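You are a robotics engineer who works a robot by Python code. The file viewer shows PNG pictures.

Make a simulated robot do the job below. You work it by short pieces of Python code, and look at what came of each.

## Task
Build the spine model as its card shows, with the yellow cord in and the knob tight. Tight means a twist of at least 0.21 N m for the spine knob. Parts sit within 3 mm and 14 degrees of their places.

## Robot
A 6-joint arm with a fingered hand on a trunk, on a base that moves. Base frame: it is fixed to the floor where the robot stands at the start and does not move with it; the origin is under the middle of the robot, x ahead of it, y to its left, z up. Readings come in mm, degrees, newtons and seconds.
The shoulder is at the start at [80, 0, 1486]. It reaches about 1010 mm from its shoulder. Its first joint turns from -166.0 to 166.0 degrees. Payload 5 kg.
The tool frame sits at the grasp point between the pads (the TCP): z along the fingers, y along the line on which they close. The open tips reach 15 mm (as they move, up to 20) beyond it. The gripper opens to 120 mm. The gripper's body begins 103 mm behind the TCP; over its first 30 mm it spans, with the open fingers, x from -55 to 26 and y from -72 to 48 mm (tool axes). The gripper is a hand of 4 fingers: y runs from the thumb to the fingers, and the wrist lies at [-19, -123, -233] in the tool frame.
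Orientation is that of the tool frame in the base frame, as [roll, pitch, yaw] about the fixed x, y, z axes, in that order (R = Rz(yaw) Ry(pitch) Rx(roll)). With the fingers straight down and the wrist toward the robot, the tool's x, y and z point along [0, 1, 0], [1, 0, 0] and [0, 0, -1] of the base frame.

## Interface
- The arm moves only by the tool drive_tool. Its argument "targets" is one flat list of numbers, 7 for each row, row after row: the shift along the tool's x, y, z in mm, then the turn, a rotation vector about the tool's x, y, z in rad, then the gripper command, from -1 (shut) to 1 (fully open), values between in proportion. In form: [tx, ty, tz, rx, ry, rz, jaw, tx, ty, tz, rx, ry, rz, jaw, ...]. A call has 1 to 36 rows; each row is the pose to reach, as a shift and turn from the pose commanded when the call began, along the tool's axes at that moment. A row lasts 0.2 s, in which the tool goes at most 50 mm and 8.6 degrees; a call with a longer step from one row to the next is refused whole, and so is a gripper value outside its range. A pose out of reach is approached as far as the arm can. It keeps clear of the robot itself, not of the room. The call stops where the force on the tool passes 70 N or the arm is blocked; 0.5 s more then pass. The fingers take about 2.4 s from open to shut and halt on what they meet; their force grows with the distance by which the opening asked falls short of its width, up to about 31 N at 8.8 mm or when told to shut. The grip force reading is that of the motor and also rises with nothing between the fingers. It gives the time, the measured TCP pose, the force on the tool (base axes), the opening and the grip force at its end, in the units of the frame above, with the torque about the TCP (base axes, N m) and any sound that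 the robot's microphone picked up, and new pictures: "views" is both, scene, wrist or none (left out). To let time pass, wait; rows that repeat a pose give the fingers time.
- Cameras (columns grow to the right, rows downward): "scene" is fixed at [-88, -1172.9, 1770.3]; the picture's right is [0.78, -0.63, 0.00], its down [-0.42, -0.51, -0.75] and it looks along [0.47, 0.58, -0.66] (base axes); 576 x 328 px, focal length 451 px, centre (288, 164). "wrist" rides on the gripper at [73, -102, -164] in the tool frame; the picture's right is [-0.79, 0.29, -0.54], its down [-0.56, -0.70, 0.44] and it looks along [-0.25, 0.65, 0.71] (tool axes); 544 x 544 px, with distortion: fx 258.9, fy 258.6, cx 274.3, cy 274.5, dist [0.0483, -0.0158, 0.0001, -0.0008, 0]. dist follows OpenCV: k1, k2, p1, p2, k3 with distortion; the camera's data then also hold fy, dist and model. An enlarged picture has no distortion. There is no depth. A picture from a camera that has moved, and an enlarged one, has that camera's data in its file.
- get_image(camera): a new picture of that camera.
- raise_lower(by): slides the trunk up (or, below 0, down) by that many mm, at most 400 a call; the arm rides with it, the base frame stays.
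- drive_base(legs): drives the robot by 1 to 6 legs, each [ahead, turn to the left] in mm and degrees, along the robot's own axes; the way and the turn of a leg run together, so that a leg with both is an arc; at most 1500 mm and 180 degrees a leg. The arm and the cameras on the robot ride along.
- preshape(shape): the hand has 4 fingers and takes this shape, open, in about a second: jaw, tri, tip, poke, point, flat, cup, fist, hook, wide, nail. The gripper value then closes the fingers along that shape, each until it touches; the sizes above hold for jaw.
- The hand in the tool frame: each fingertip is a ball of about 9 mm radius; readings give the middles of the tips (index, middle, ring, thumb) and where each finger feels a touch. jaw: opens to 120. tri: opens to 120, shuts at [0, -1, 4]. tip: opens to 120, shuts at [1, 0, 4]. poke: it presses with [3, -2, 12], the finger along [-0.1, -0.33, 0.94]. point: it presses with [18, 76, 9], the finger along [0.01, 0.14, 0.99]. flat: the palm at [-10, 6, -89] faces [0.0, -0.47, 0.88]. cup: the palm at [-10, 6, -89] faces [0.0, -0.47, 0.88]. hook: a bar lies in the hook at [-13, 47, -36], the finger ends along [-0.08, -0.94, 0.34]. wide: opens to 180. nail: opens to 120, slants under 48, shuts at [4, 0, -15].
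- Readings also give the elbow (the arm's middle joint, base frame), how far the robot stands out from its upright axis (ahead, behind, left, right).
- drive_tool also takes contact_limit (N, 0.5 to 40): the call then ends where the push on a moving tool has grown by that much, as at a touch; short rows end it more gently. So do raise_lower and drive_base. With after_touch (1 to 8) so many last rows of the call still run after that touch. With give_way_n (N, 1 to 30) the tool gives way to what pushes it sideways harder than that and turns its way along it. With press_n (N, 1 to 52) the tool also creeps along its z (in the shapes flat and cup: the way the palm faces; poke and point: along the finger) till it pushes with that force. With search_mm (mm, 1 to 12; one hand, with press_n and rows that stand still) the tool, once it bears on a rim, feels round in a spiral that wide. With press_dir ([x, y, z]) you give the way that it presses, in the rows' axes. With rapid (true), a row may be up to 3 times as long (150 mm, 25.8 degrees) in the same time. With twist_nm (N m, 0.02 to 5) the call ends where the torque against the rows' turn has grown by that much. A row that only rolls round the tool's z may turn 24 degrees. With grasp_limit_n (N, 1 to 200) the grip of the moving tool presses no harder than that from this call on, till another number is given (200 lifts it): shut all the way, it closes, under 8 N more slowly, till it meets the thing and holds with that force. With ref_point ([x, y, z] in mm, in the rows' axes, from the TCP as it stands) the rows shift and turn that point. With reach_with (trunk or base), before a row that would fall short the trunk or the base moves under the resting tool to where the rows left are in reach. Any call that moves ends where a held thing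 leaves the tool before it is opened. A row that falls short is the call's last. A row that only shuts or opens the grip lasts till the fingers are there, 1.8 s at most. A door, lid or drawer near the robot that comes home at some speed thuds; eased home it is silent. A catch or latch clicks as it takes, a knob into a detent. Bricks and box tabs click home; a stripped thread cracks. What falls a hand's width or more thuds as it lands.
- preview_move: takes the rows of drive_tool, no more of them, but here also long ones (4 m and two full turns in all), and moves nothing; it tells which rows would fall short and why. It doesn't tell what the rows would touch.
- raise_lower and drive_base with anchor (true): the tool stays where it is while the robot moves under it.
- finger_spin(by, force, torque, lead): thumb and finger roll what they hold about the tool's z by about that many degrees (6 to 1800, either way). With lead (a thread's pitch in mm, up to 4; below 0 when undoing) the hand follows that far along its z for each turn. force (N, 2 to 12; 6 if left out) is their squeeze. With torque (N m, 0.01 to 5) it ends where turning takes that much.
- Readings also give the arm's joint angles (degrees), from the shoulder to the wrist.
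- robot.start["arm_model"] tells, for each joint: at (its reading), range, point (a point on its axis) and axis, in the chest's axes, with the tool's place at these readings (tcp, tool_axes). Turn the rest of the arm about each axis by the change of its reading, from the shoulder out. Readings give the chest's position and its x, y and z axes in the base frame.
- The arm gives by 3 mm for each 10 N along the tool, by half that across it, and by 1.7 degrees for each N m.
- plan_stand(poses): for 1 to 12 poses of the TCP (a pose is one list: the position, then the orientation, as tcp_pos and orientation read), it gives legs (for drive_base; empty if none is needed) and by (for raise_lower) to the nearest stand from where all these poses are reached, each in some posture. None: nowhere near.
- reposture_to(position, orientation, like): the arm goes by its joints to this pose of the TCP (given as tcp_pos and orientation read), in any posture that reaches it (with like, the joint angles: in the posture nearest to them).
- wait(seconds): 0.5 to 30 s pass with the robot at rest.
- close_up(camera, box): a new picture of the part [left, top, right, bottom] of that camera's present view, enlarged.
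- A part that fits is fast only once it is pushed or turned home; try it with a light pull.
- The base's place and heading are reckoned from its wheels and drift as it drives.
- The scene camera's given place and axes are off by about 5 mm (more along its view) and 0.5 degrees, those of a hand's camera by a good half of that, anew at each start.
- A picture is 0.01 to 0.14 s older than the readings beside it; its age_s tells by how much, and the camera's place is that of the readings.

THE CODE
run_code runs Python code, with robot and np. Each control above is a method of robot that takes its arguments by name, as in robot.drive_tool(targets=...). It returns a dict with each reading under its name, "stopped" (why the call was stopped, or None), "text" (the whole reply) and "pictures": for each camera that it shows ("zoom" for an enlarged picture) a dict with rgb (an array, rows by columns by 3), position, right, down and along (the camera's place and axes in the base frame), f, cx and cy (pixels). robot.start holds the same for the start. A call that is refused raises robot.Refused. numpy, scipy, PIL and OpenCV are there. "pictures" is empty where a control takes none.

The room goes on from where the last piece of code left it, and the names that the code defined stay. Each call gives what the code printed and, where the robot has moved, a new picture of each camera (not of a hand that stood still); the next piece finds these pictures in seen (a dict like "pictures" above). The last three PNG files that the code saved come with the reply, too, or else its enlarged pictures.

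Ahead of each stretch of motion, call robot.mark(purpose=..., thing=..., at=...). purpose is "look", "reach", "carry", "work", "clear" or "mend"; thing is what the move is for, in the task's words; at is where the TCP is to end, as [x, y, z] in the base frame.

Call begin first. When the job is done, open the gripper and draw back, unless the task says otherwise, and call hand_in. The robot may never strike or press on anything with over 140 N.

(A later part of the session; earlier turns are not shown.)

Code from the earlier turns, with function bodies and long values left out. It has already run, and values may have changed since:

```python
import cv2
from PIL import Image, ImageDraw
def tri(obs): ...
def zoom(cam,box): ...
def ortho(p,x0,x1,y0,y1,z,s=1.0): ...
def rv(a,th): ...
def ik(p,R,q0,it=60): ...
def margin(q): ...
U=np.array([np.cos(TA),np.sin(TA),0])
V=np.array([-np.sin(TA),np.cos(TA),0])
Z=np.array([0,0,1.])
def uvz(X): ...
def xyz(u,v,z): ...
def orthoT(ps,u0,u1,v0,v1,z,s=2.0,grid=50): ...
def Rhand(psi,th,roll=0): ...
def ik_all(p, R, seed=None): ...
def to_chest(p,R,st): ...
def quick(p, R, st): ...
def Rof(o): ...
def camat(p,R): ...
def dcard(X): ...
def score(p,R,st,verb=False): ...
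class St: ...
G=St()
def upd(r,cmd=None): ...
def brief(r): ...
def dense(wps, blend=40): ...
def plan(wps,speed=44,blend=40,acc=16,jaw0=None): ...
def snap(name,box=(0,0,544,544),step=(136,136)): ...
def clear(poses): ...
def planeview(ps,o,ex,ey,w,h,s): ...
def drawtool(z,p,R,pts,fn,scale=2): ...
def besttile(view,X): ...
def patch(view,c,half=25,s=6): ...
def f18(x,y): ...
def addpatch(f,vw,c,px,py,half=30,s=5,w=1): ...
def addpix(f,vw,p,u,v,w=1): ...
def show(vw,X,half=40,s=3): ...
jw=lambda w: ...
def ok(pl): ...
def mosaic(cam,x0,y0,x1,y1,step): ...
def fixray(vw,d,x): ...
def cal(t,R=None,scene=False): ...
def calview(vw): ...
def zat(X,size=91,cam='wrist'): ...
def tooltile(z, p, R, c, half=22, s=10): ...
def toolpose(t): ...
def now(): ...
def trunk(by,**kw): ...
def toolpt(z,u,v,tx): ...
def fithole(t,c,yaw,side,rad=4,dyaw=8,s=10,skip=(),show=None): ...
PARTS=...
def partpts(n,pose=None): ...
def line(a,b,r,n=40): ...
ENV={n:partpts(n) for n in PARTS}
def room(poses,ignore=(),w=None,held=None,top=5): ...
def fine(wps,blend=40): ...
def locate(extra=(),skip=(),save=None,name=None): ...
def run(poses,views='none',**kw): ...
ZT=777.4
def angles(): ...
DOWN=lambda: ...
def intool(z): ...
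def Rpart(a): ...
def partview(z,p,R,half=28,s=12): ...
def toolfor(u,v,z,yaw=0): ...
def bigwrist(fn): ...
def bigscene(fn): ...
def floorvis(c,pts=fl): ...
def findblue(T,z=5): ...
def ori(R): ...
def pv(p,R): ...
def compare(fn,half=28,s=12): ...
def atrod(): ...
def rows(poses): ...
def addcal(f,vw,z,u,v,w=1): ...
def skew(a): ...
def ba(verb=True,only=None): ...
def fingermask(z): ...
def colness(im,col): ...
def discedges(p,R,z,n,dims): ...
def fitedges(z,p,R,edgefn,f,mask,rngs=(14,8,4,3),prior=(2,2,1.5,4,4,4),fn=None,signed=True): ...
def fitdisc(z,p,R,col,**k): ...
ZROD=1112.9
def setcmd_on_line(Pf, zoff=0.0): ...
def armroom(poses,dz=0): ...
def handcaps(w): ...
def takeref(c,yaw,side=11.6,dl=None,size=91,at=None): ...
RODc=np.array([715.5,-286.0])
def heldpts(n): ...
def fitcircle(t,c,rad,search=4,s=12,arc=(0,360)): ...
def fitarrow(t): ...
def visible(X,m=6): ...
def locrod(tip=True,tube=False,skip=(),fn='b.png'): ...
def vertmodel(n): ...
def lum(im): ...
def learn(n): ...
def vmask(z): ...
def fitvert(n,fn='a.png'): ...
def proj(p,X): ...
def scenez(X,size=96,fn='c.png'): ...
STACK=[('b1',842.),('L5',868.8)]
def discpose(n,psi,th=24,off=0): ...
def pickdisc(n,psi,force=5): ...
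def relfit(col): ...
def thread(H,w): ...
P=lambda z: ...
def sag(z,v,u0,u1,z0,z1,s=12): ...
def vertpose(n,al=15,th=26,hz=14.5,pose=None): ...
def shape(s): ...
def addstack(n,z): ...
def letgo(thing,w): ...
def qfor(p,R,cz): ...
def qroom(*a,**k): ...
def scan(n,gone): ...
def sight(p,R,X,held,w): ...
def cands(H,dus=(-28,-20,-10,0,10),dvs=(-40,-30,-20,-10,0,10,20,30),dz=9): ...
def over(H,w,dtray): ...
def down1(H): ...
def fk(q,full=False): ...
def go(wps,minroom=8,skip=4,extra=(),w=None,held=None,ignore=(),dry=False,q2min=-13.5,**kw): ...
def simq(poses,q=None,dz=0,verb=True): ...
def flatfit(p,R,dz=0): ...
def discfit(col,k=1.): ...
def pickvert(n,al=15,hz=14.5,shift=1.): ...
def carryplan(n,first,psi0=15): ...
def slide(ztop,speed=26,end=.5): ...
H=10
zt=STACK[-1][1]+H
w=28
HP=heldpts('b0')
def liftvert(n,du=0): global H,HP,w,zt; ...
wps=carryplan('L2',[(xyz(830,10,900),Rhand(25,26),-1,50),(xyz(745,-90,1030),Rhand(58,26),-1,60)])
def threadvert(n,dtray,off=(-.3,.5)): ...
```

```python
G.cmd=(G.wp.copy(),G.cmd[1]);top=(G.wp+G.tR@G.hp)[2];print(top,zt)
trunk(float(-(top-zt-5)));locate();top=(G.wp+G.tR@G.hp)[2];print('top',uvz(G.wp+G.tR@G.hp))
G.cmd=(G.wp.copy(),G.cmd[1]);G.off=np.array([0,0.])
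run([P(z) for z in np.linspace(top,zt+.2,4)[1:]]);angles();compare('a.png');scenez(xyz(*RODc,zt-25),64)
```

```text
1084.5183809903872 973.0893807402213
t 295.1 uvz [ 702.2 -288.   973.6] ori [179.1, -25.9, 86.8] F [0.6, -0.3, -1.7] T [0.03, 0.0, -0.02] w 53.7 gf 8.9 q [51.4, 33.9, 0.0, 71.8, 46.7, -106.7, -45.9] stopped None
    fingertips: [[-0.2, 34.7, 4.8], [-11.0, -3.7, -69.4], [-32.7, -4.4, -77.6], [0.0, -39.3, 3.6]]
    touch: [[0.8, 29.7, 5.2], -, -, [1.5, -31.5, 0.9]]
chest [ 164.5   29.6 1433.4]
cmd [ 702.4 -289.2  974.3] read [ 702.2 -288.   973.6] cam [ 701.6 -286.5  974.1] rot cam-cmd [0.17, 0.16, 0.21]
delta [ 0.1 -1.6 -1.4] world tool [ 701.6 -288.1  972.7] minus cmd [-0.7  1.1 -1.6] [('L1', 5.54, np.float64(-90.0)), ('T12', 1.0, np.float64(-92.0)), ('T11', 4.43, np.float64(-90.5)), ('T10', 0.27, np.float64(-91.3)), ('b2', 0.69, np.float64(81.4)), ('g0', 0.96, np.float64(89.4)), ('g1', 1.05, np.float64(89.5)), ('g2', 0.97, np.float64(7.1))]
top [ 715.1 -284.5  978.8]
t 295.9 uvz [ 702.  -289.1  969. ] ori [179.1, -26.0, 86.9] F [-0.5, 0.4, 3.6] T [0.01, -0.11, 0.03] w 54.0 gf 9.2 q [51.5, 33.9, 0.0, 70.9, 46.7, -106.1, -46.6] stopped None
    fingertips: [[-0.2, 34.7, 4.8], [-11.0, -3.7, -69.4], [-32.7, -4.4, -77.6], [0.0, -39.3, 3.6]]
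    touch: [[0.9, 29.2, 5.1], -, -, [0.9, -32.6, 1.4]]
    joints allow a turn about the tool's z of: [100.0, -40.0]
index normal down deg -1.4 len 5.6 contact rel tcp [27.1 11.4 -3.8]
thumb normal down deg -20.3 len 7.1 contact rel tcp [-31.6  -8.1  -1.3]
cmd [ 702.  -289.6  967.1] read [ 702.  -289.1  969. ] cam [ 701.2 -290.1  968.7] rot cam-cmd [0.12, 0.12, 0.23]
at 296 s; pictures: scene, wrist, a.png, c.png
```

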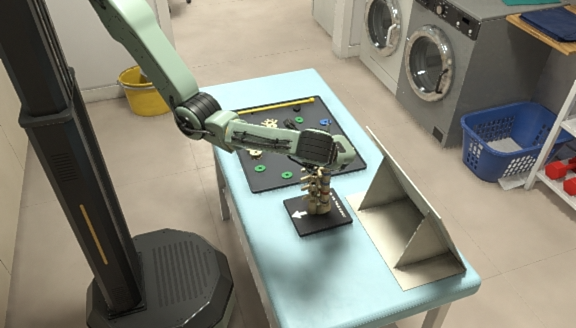

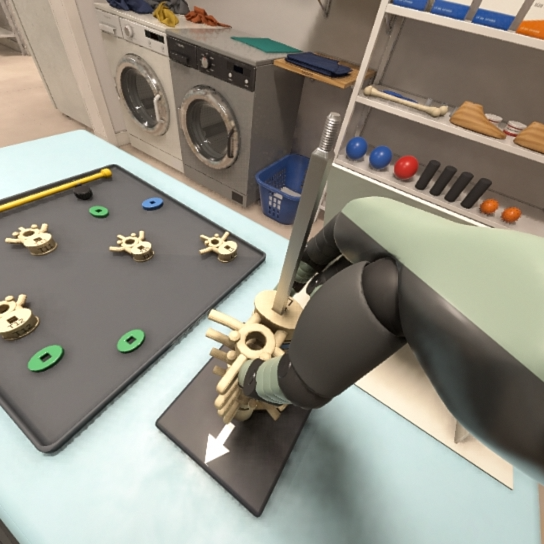

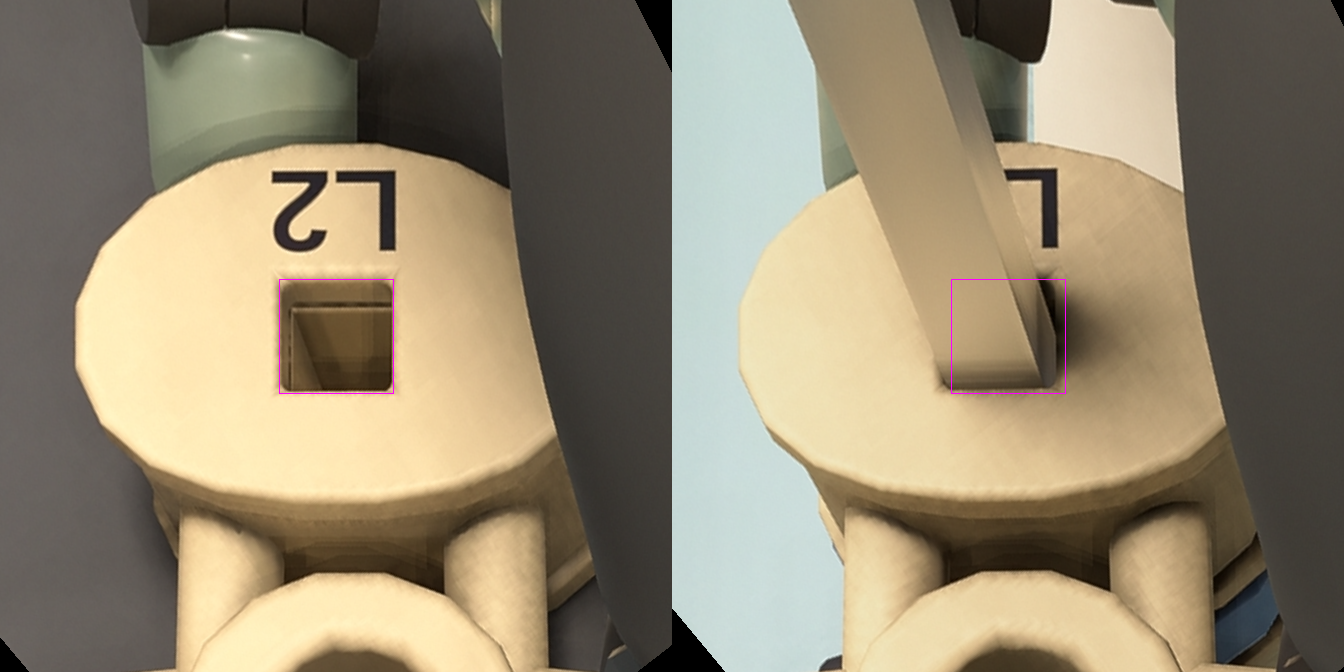

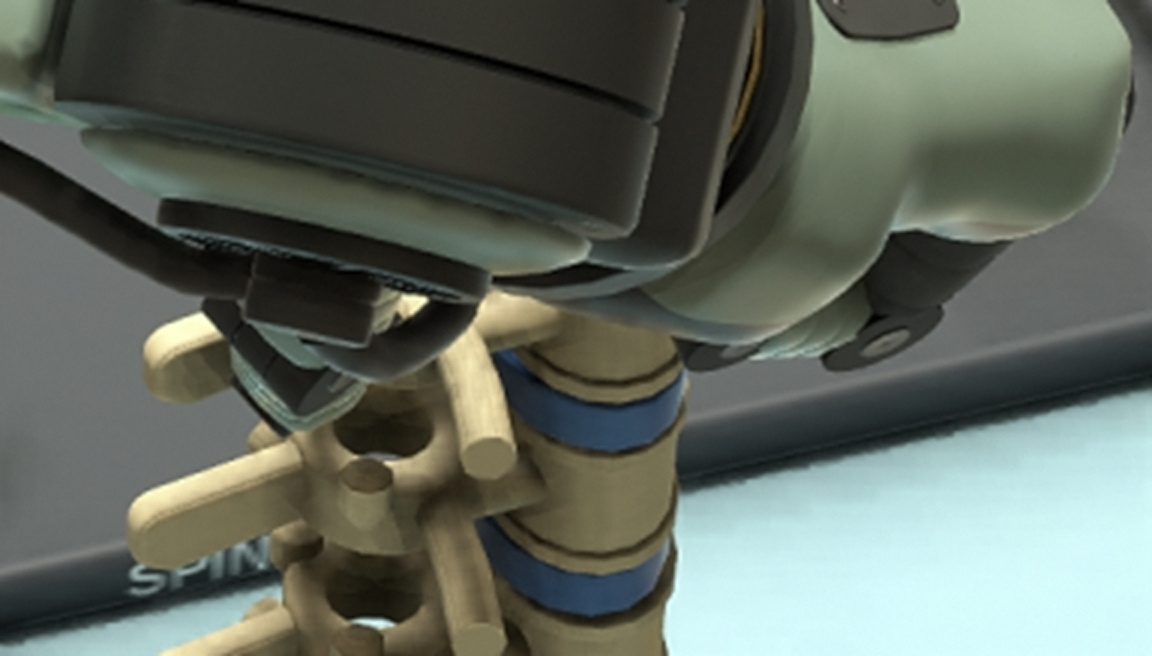

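```python
robot.mark(purpose='clear',thing='vertebra L2',at=list(G.cmd[0]-V*55+Z*30))
shape('nail');addstack('L2',974.2);pa,Ra=G.cmd
pg,Rg=discpose('b2',1.5,22);print(qfor(pg,Rg,G.cp[2]));room([(pg,Rg,jw(41))],ignore=('b2',),top=3)
wps=[(pa-V*52+Z*28-U*10,Rhand(98,26),1,25),(xyz(622,-335,1005),Rhand(70,24),jw(95),45),(xyz(648,-195,985),Rhand(45,24),jw(70),50),(xyz(800,0,880),Rhand(18,23),jw(48),80),(pg+Z*42-U*10-V*10,Rg,jw(41),18),(pg+Z*22,Rg,jw(41))]
robot.mark(purpose='reach',thing='blue disc',at=list(pg))
if go(wps,minroom=5):
    locate(extra=('b2',),save='a.png');T=np.array(G.r['fingertips']);print([uvz(G.wp+G.tR@T[k])-np.array(PARTS['b2'][:3]) for k in(0,3)]);scenez(xyz(*RODc,950),64)
```

```text
[-21.6  37.    0.   33.4 -44.8 -71.3 132.8]
room [('rim', (24.3, 'index', 0)), ('T10', (27.2, 'ring', 0)), ('g2', (41.4, 'ring', 0))]
rows 22 ikerr 0.0001 maxstep 13.0 min [ -21.6   -5.2    0.    42.4  -43.5 -105.8  -45.7] max [ 61.1  35.5   0.  126.7  46.5 -74.7 128.2] end [-21.6  34.3   0.   42.4 -43.5 -75.9 128.2]
arm room [('rod', (122, 0)), ('cord', (148, 21)), ('knob', (148, 21))]
room [('stack', (5.7, 'index', 26)), ('b2', (16.6, 'index', 65)), ('rod', (21.5, 'index', 24)), ('rim', (32.6, 'index', 65)), ('T10', (36.2, 'ring', 65))]
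t 303.4 uvz [895.3 122.3 790.1] ori [-179.9, -21.7, -19.0] F [0.1, -0.1, 0.5] T [0.02, 0.01, 0.0] w 42.2 gf 0.0 q [-21.5, 34.8, 0.0, 40.8, -43.5, -75.2, 128.8] stopped None
    fingertips: [[3.6, 29.7, -15.0], [-12.0, -3.6, -55.6], [-32.9, -8.5, -65.6], [2.7, -30.2, -16.5]]
    joints allow a turn about the tool's z of: [20.0, -80.0]
cmd [896.  122.7 794.3] read [895.3 122.3 790.1] cam [897.3 121.5 789.9] rot cam-cmd [0.15, 0.3, -0.11]
delta [-0.  -0.8 -0.1] world tool [897.3 120.7 789.8] minus cmd [ 1.3 -2.  -4.5] [('L1', 0.19, np.float64(-90.0)), ('b2', 0.23, np.float64(80.1)), ('g2', 0.8, np.float64(7.5))]
[array([  2.9, -31.9,  18. ]), array([ 0.1, 27.9, 19.2])]
at 303 s; pictures: scene, wrist, a.png, c.png
```

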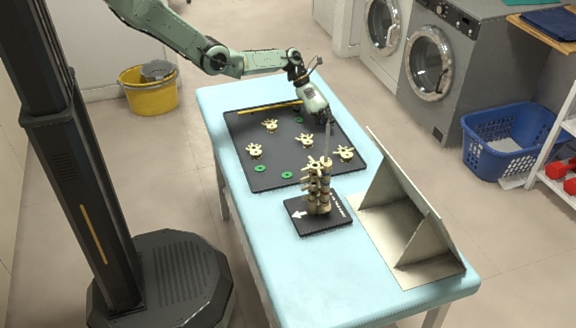

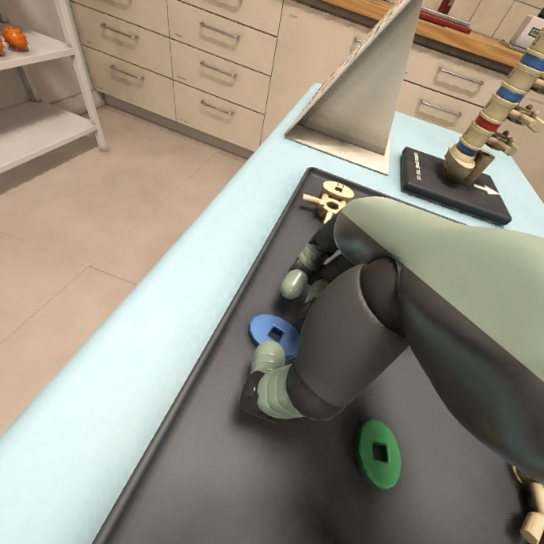

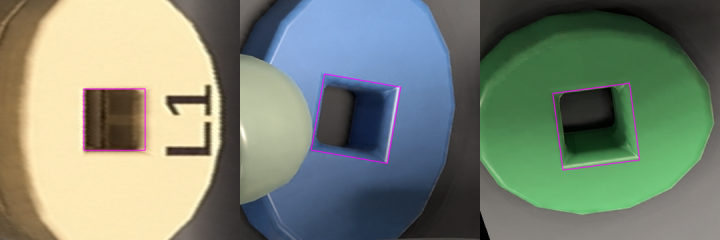

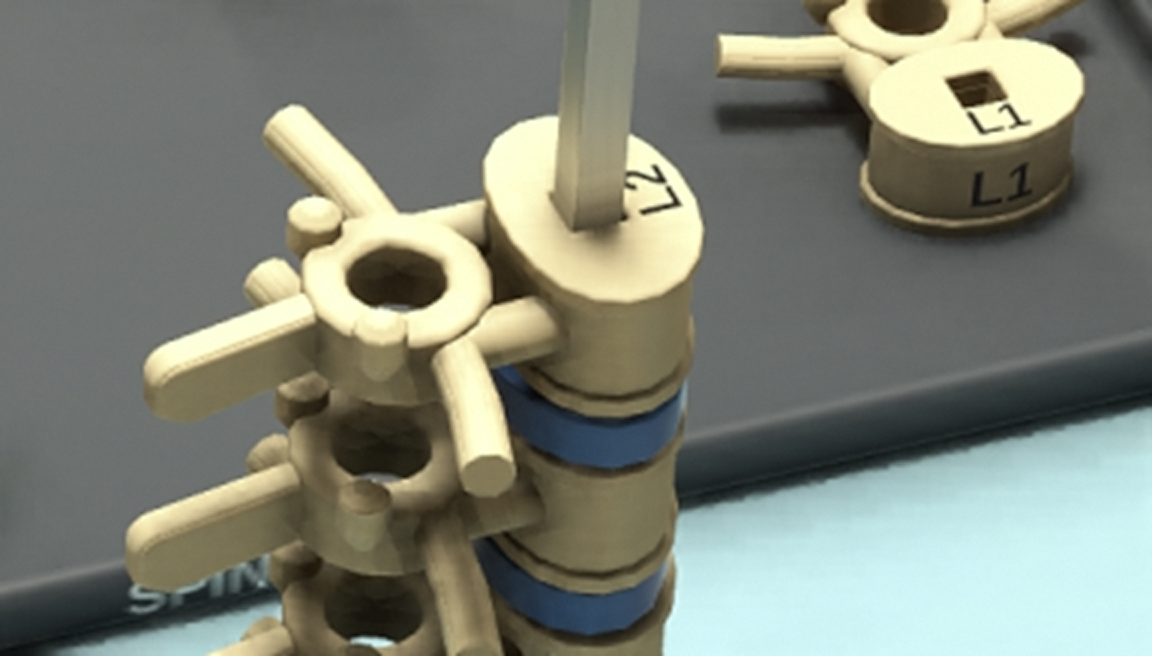

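```python
def pickdisc2(n,psi,th,dz=2.,off=-1.3,yaw=None,w1=None,limit=5,skip=()):
    G.cmd=(G.wp.copy(),G.cmd[1]);pg,Rg=discpose(n,psi,th,off);pg=pg+Z*dz;j=G.jaw if w1 is None else jw(w1);h0=(G.cmd[0]-pg)[2]
    run([(pg+Z*h,Rg,j) for h in (h0*.72,h0*.42,h0*.18,.8,0)])
    locate(extra=(n,),skip=skip);T=np.array(G.r['fingertips']);t=[uvz(G.wp+G.tR@T[k])-np.array([*PARTS[n][:2],ZT]) for k in(0,3)];print('tips',t)
    err=pg-G.wp;print('err',uvz(err));c=G.cmd[0]+np.where(np.abs(err)>.8,err*.8,0)
    run([(c,Rg,-1)]*3,grasp_limit_n=limit);angles()
    locate(skip=(n,)+tuple(skip));takeref(PARTS[n][:3],yaw)
    G.cmd=(G.wp.copy(),Rg);ENV.pop(n,None)
    print('tips over tray',[round(float((G.wp+G.tR@np.array(G.r['fingertips'][k]))[2]-ZT),1) for k in(0,3)])
    z=zat(G.tp+G.tR@G.hp,110);Image.fromarray(cv2.resize(z['rgb'],None,fx=2,fy=2,interpolation=cv2.INTER_CUBIC)).save('a.png')
pickdisc2('b2',1.5,22,dz=1.8,yaw=80.5-180,skip=('g2',))
```

```text
t 304.6 uvz [895.4 123.  776.1] ori [-179.9, -21.6, -19.0] F [-0.3, 0.1, -1.3] T [0.04, 0.02, -0.04] w 42.2 gf 0.0 q [-21.7, 36.3, 0.0, 35.8, -44.1, -72.9, 131.3] stopped None
    fingertips: [[3.6, 29.7, -15.0], [-12.0, -3.6, -55.6], [-32.9, -8.5, -65.6], [2.7, -30.2, -16.5]]
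    joints allow a turn about the tool's z of: [10.0, -80.0]
cmd [897.3 122.7 774.1] read [895.4 123.  776.1] cam [896.  123.1 775.7] rot cam-cmd [0.26, 0.4, -0.11]
delta [ 0.5 -0.2  0.1] world tool [896.5 122.9 775.8] minus cmd [-0.8  0.2  1.6] [('b2', 0.02, np.float64(80.7))]
tips [array([  2.2, -29.7,  13.5]), array([-0.7, 30.1, 14.8])]
err [ 0.8 -0.2 -1.6]
t 305.6 uvz [895.7 122.9 775.7] ori [-179.9, -21.6, -18.9] F [-1.3, 0.1, 0.8] T [0.01, 0.01, 0.0] w 23.5 gf 5.5 q [-21.7, 36.5, 0.0, 35.5, -44.1, -72.7, 131.5] stopped None
    mean force: [-0.02, -0.01, 0.03]
    fingertips: [[3.4, 19.1, -14.3], [-12.0, -3.6, -55.6], [-32.9, -8.5, -65.6], [2.6, -23.6, -16.4]]
    touch: [[2.4, 13.9, -10.7], -, -, [0.0, -17.5, -10.6]]
    joints allow a turn about the tool's z of: [10.0, -80.0]
index normal down deg 35.4 len 6.4 contact rel tcp [ -1.4 -14.   10.8]
thumb normal down deg 46.2 len 8.8 contact rel tcp [-4.3 17.4  9.9]
cmd [897.3 122.7 772.8] read [895.7 122.9 775.7] cam [896.2 123.  775.3] rot cam-cmd [0.25, 0.37, -0.1]
delta [0. 0. 0.] world tool [896.2 123.  775.3] minus cmd [-1.1  0.2  2.5] []
ref [892.8 123.7 787. ] -97.7
in tool [  1.2  -0.9 -12.2]
tips over tray [12.3, 14.2]
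at 306 s; pictures: scene, wrist, a.png
```

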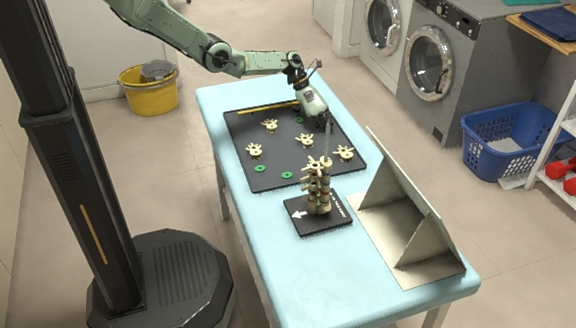

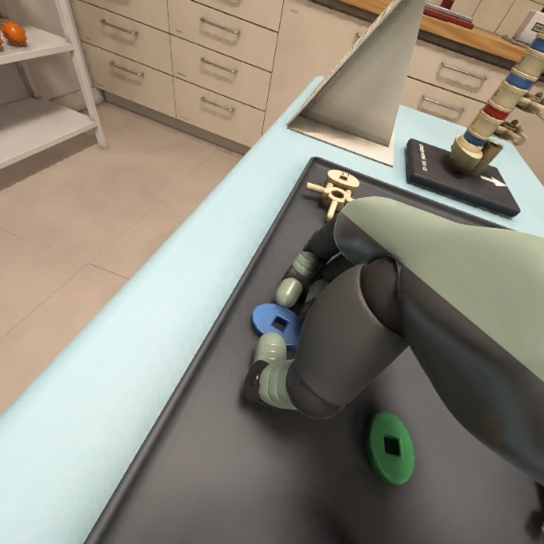

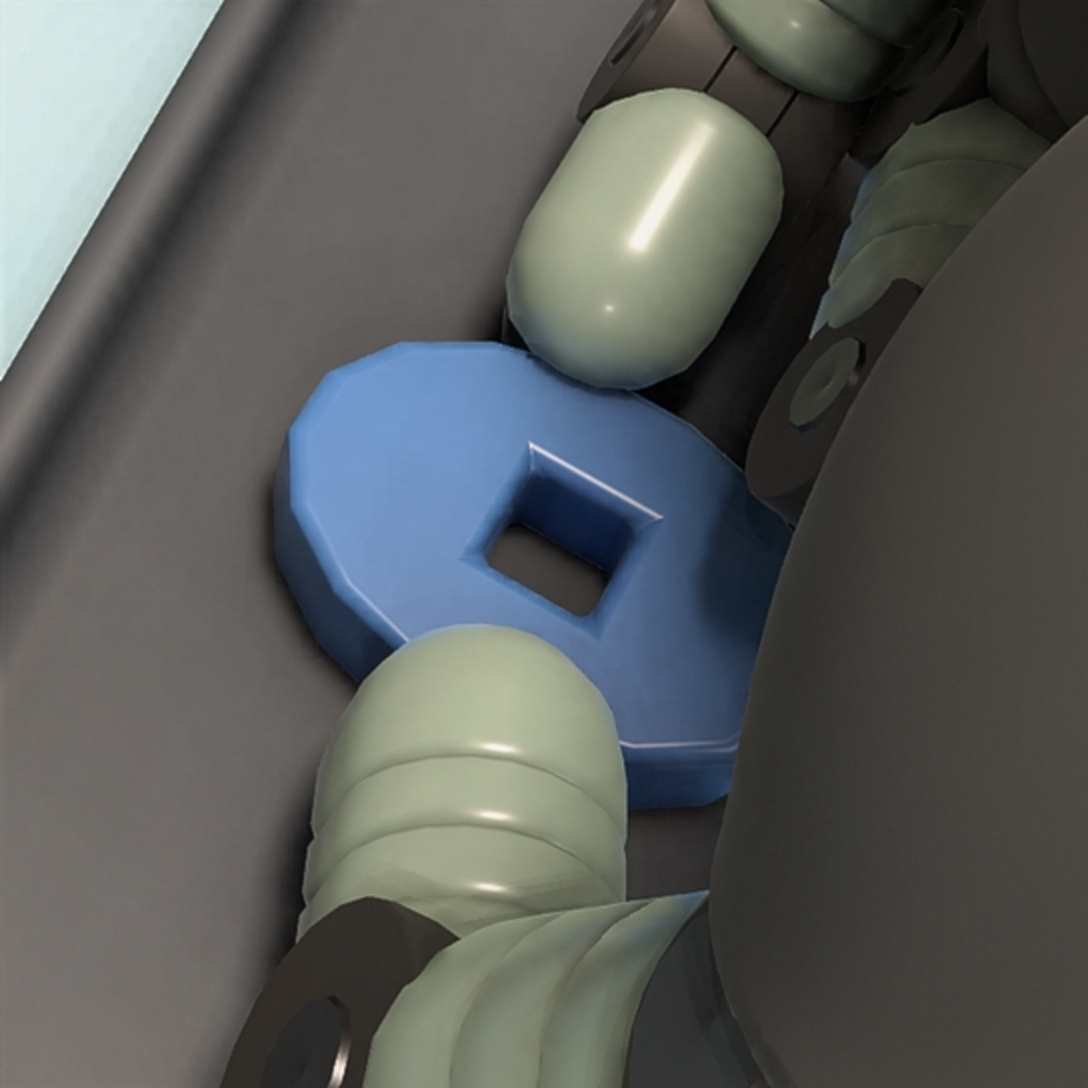

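```python
H=10;zt=STACK[-1][1]+H;w=28;robot.mark(purpose='carry',thing='blue disc',at=list(toolfor(*RODc,zt)[0]))
trunk(106);angles();compare('b.png');discfit('b');HP=heldpts('b2')
cands(H,dus=(-40,-30,-20,-10,0,10),dvs=(-30,-20,-10,0,10,20),dz=11)
```

```text
t 307.4 uvz [896.7 124.6 880. ] ori [-180.0, -21.7, -18.9] F [0.1, 0.2, -0.3] T [0.01, 0.04, -0.02] w 23.1 gf 4.8 q [-21.8, 36.7, 0.0, 34.9, -44.2, -72.5, 131.8] stopped None
    fingertips: [[3.4, 19.1, -14.3], [-11.9, -2.3, -67.3], [-33.2, -5.9, -75.7], [2.6, -23.6, -16.4]]
    touch: [[1.1, 13.6, -8.6], -, -, [-1.1, -17.5, -7.7]]
chest [ 166.6   29.9 1536.8]
index normal down deg 48.2 len 8.2 contact rel tcp [ -1.8 -13.6   8.4]
thumb normal down deg 57.1 len 11.3 contact rel tcp [-4.3 17.4  6.7]
cmd [896.2 123.  881.1] read [896.7 124.6 880. ] cam [896.2 124.8 880.2] rot cam-cmd [0.15, 0.37, -0.18]
  fit shift [-0.19, 0.18, 0.0] turn [0.0, 0.0, 0.1] n 86 med px 0.42
  fit shift [-0.29, -0.31, -0.03] turn [0.9, -3.0, -0.0] n 85 med px 0.29
in hand [  0.9  -1.2 -12.2] turn [ 0.9 -3.  -0. ]
at 307 s; pictures: scene, wrist, b.png, a.png
```

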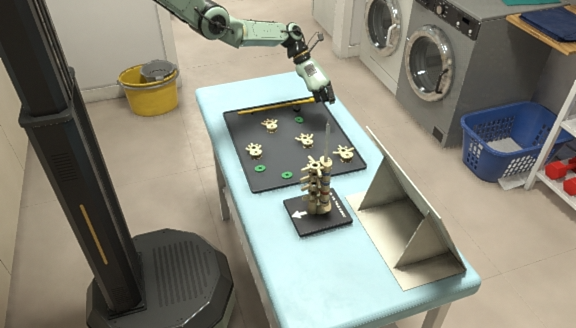

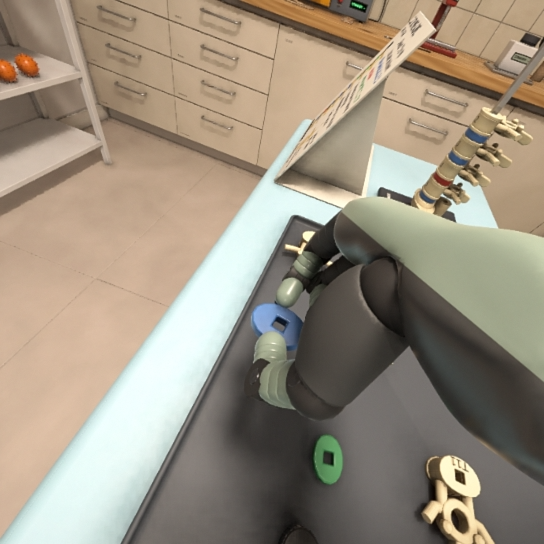

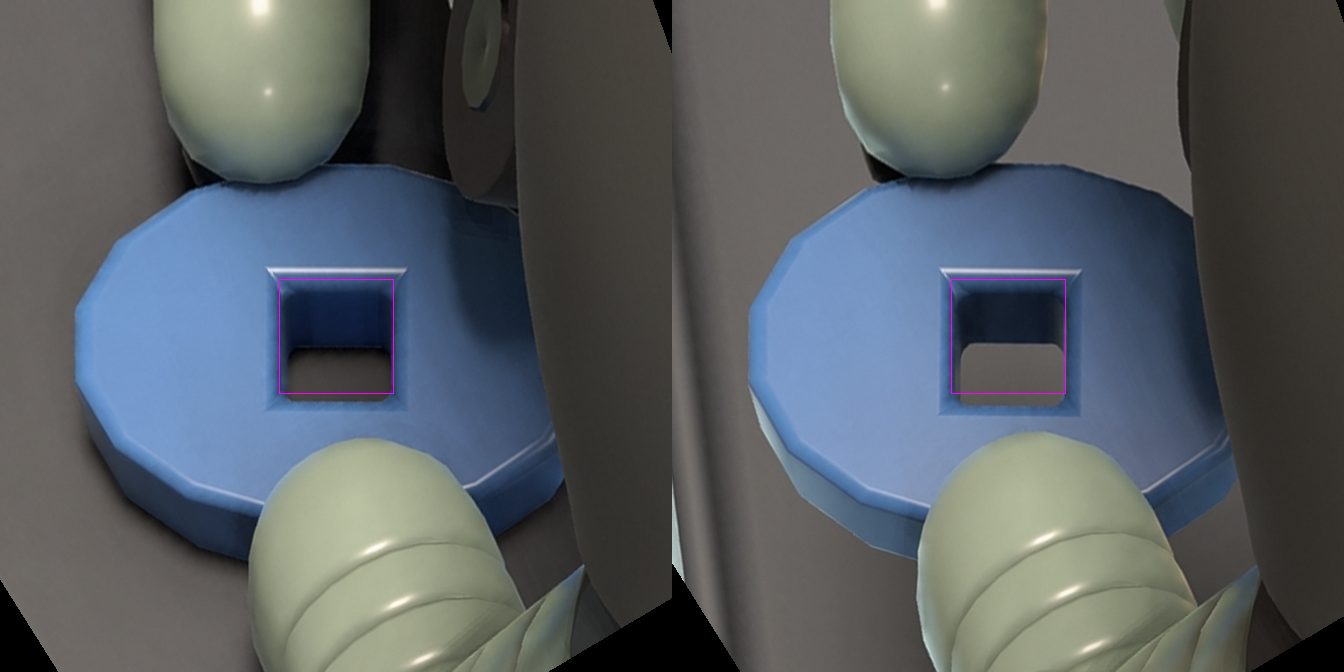

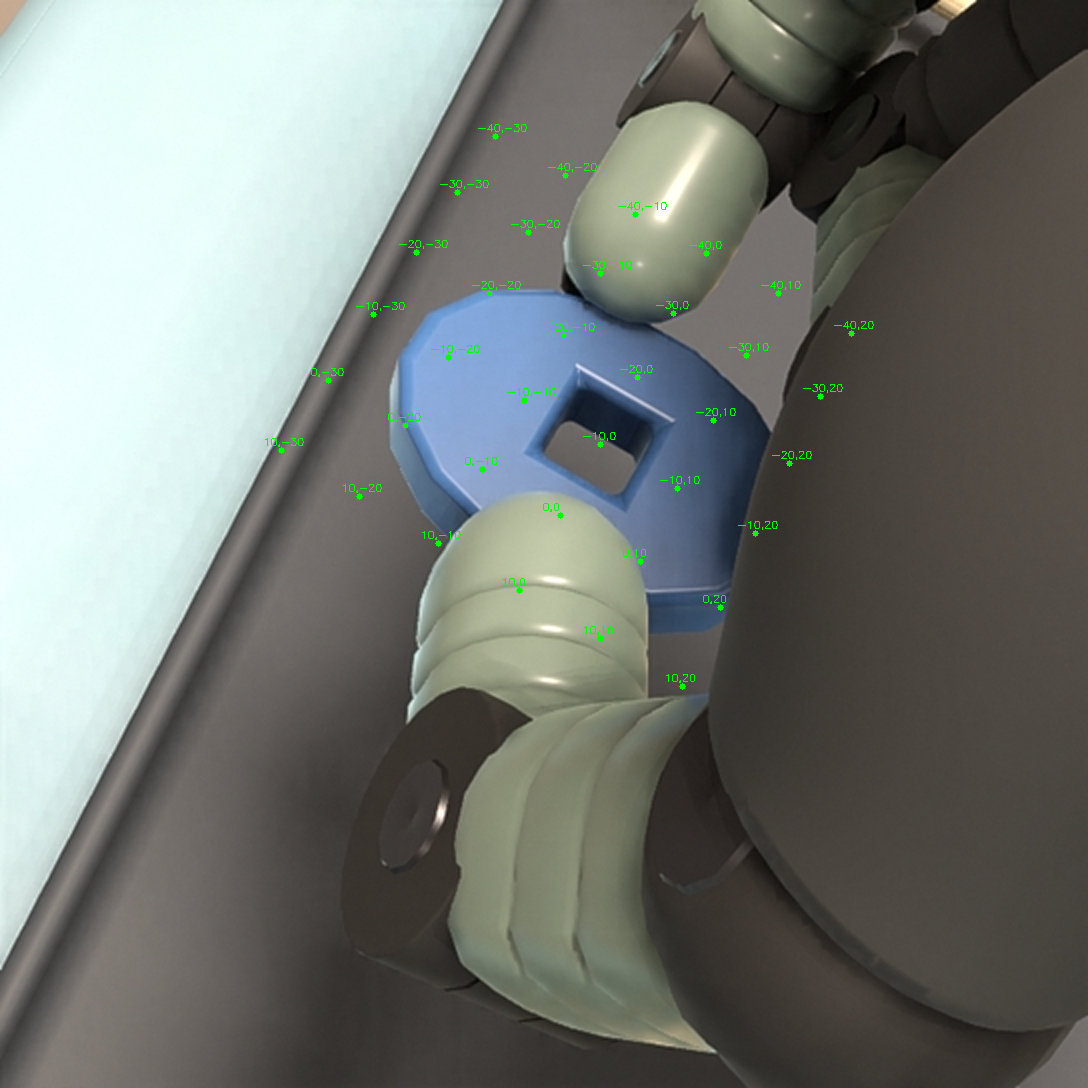

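```python
pv_,Rv=toolfor(RODc[0]-34,RODc[1]+8,ZROD+H+12);print(uvz(pv_))
wps=[(xyz(830,50,960),Rhand(20,22),-1,60),(xyz(705,-130,1105),Rhand(66,22),-1,70),(xyz(662,-240,1128),Rhand(92,22),-1,30),(pv_,Rv,-1)]
if go(wps,held=HP,w=w,minroom=8,speed=40,acc=9): atrod();discfit('b',1.);locrod(fn='c.png')
```

```text
[ 681.4 -274.4 1123.1]
rows 19 ikerr 0.0001 maxstep 13.4 min [ -21.3    0.     0.    43.4  -43.7 -112.   -32.8] max [ 51.4  32.6   0.  122.1  44.  -73.4 127.5] end [  50.8   29.2    0.    91.5   42.6 -112.   -32.8]
arm room [('rod', (193, 18)), ('cord', (240, 0)), ('knob', (240, 0))]
room [('rod', (21.5, 'index', 46)), ('T10', (120.2, 'ring', 0)), ('rim', (120.6, 'held', 0)), ('g2', (131.1, 'held', 0)), ('knob', (140.9, 'thumb', 0))]
t 311.8 uvz [ 681.4 -270.7 1126. ] ori [-176.5, -21.2, 77.9] F [-0.3, 0.4, -0.3] T [-0.02, 0.02, -0.02] w 22.3 gf 3.2 q [50.4, 29.1, 0.0, 92.0, 42.6, -112.2, -32.4] stopped None
    fingertips: [[4.4, 21.0, -12.8], [-11.9, -2.3, -67.3], [-33.2, -5.9, -75.7], [3.3, -22.2, -16.5]]
    touch: [[-0.9, 14.7, -6.9], -, -, [-2.6, -15.3, -7.2]]
    joints allow a turn about the tool's z of: [60.0, -10.0]
index normal down deg 44.1 len 10.1 contact rel tcp [15.4 -0.8  5.3]
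thumb normal down deg 59.3 len 13.0 contact rel tcp [-13.9  -7.4   6.6]
cmd [ 681.4 -274.4 1123.1] read [ 681.4 -270.7 1126. ] cam [ 681.5 -271.4 1126.3] rot cam-cmd [-0.03, 0.08, 0.23]
pred tip px [647.1 478.4]
  fit shift [1.51, 0.12, -1.46] turn [-3.6, 1.8, 1.0] n 74 med px 0.37
in hand [  0.5   0.6 -10.9] turn [-3.6  1.8  1. ]
cmd [ 681.4 -274.4 1123.1] read [ 681.4 -270.7 1126. ] cam [ 681.5 -271.4 1126.3] rot cam-cmd [-0.03, 0.08, 0.23]
delta [ 0.4 -0.9 -0.9] world tool [ 681.9 -272.4 1125.4] minus cmd [0.4 2.  2.3] [('L1', 0.25, np.float64(-90.0)), ('T12', 0.09, np.float64(-90.4)), ('T11', 0.02, np.float64(-91.3)), ('T10', 0.15, np.float64(-90.0)), ('g0', 0.77, np.float64(89.2)), ('g1', 0.16, np.float64(89.4)), ('g2', 0.37, np.float64(9.6))]
ROD delta [ 1.4 -1.1  3.1] world tool [ 682.9 -272.6 1129.4] minus cmd [1.5 1.8 6.3] [('L1', 2.73), ('T12', 2.12), ('T11', 2.83), ('T10', 2.64), ('g0', 2.48), ('g1', 1.72), ('g2', 3.44), ('arrow', 1.39), ('tip', 0.1)]
at 312 s; pictures: scene, wrist, a.png, b.png, c.png
```

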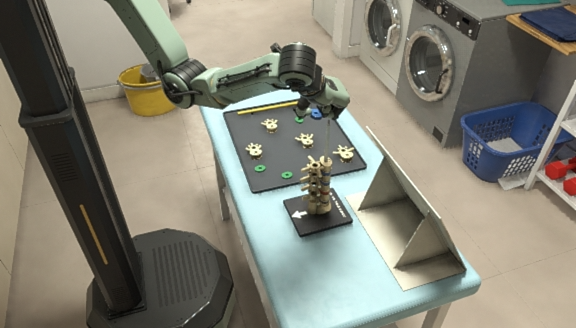

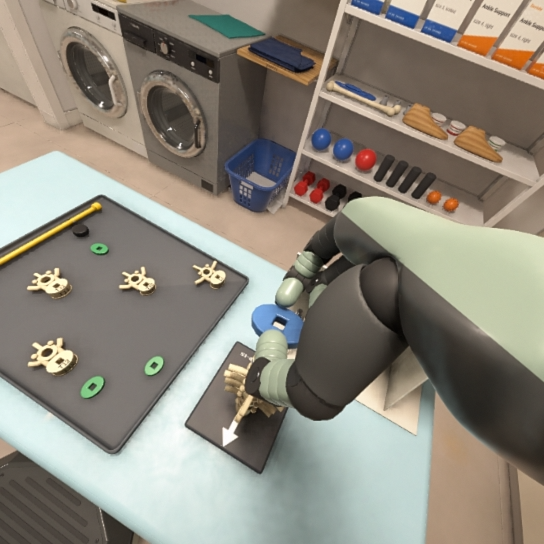

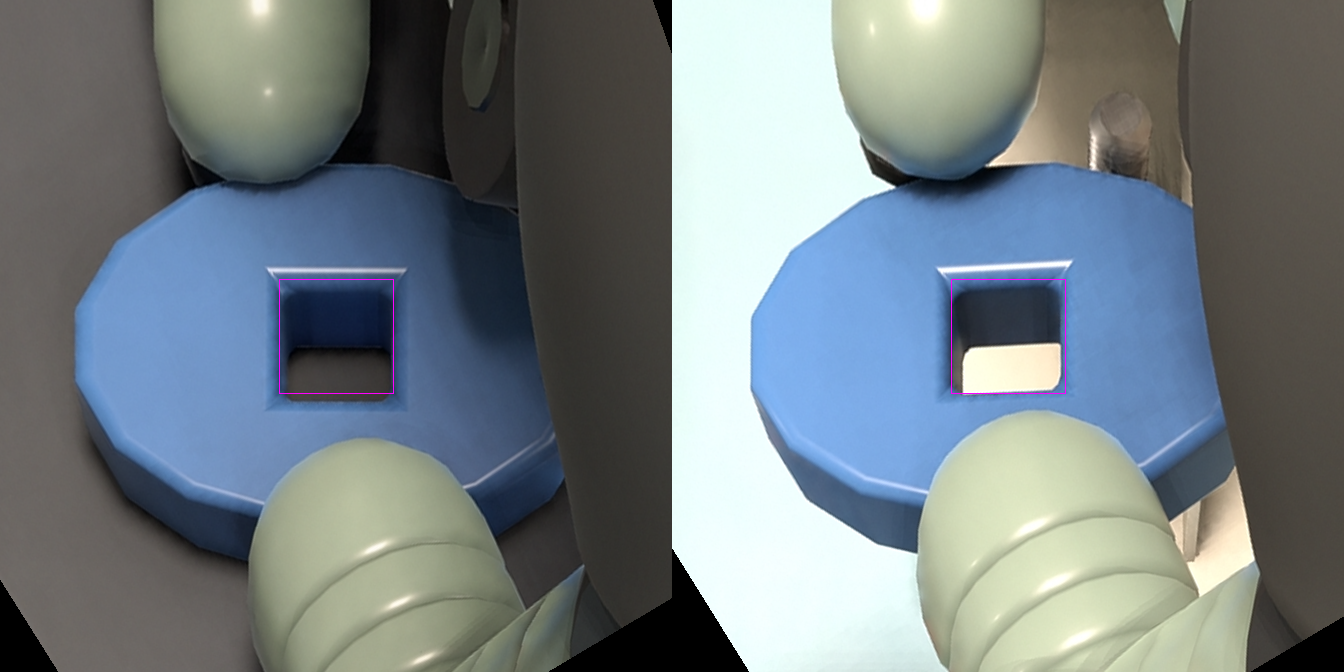

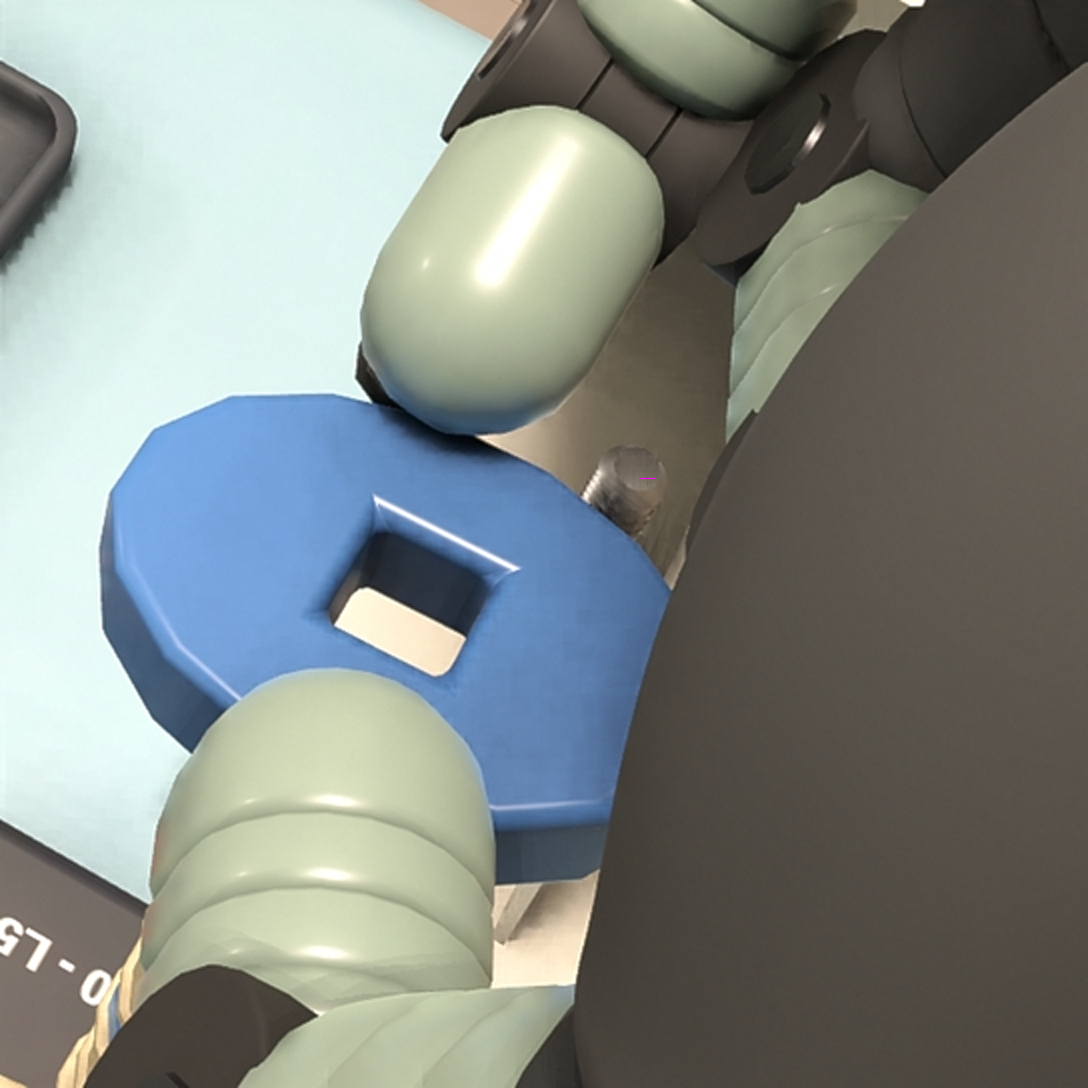

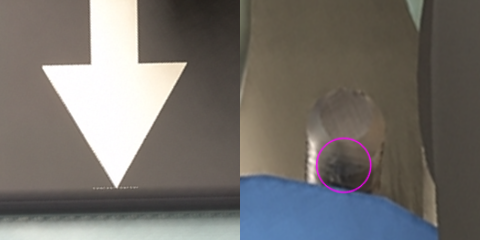

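```python
locrod(tip=(635,469),fn=None);G.off=np.array([.3,0.])
e=over(H,w,np.zeros(3));angles();compare('a.png');hp0=G.hp.copy();discfit('b',1.);print('moved',G.hp-hp0)
z1=zat(xyz(*RODc,ZROD),91);G.z1=z1;im=cv2.resize(z1['rgb'],None,fx=2,fy=2,interpolation=cv2.INTER_CUBIC);uv=proj(z1,xyz(*RODc,ZROD)-G.dl)[0]*2;cv2.drawMarker(im,(int(uv[0]),int(uv[1])),(255,0,255),0,14,1);print(uv);Image.fromarray(im).save('b.png')
```

```text
cmd [ 681.4 -274.4 1123.1] read [ 681.4 -270.7 1126. ] cam [ 681.5 -271.4 1126.3] rot cam-cmd [-0.03, 0.08, 0.23]
delta [ 0.3 -0.9 -0.9] world tool [ 681.9 -272.4 1125.4] minus cmd [0.4 2.  2.3] [('L1', 0.25, np.float64(-90.0)), ('T12', 0.08, np.float64(-90.0)), ('T11', 0.02, np.float64(-91.3)), ('T10', 0.14, np.float64(-90.0)), ('g0', 0.77, np.float64(89.2)), ('g1', 0.17, np.float64(89.4)), ('g2', 0.4, np.float64(8.3))]
ROD delta [ 0.2 -1.2 -0.6] world tool [ 681.7 -272.6 1125.7] minus cmd [0.3 1.8 2.6] [('L1', 0.34), ('T12', 0.19), ('T11', 0.06), ('T10', 0.24), ('g0', 0.62), ('g1', 0.35), ('g2', 0.38), ('arrow', 0.44), ('tip', 0.05)]
tilt of hand 24.9
room [('rod', (6.8, 'index', 1))]
t 313.1 uvz [ 716.5 -282.1 1114.9] ori [177.9, -24.9, 79.0] F [-1.2, 0.7, -0.3] T [-0.01, -0.03, -0.02] w 23.5 gf 3.5 q [50.9, 31.5, 0.0, 82.6, 47.3, -105.1, -34.6] stopped None
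    fingertips: [[3.3, 20.7, -13.8], [-11.9, -3.1, -62.6], [-32.7, -6.8, -72.3], [3.3, -22.2, -16.5]]
    touch: [[-0.7, 15.2, -7.3], -, -, [-1.5, -16.1, -7.1]]
    joints allow a turn about the tool's z of: [80.0, -40.0]
cmd [ 714.9 -282.  1116.3] read [ 716.5 -282.1 1114.9] cam [ 715.4 -283.2 1114.1] rot cam-cmd [-0.05, 0.21, 0.23]
delta [ 1.1 -0.5  0.3] world tool [ 716.6 -283.7 1114.4] minus cmd [ 1.6 -1.7 -1.9] [('L1', 0.26, np.float64(-90.0)), ('T12', 0.07, np.float64(-90.8)), ('T11', 0.09, np.float64(-91.9)), ('T10', 0.13, np.float64(-90.8)), ('g0', 0.63, np.float64(89.2)), ('g1', 0.29, np.float64(89.5)), ('g2', 0.32, np.float64(9.3))]
hole bottom minus tip [ 1.9 -1.7  1.6] part rot [-0.1  0.2  0.2]
index normal down deg 55.6 len 9.4 contact rel tcp [15.4 -1.5  6.8]
thumb normal down deg 58.0 len 12.2 contact rel tcp [-15.5  -6.7   5.3]
cmd [ 714.9 -282.  1116.3] read [ 716.5 -282.1 1114.9] cam [ 715.4 -283.2 1114.1] rot cam-cmd [-0.05, 0.21, 0.23]
  fit shift [0.99, -0.06, -1.62] turn [-3.6, -0.2, 2.5] n 72 med px 0.38
in hand [  0.4   0.1 -10.8] turn [-3.6 -0.2  2.5]
moved [-0.1 -0.5  0.1]
[532.3 515.7]
at 313 s; pictures: scene, wrist, a.png, b.png
```

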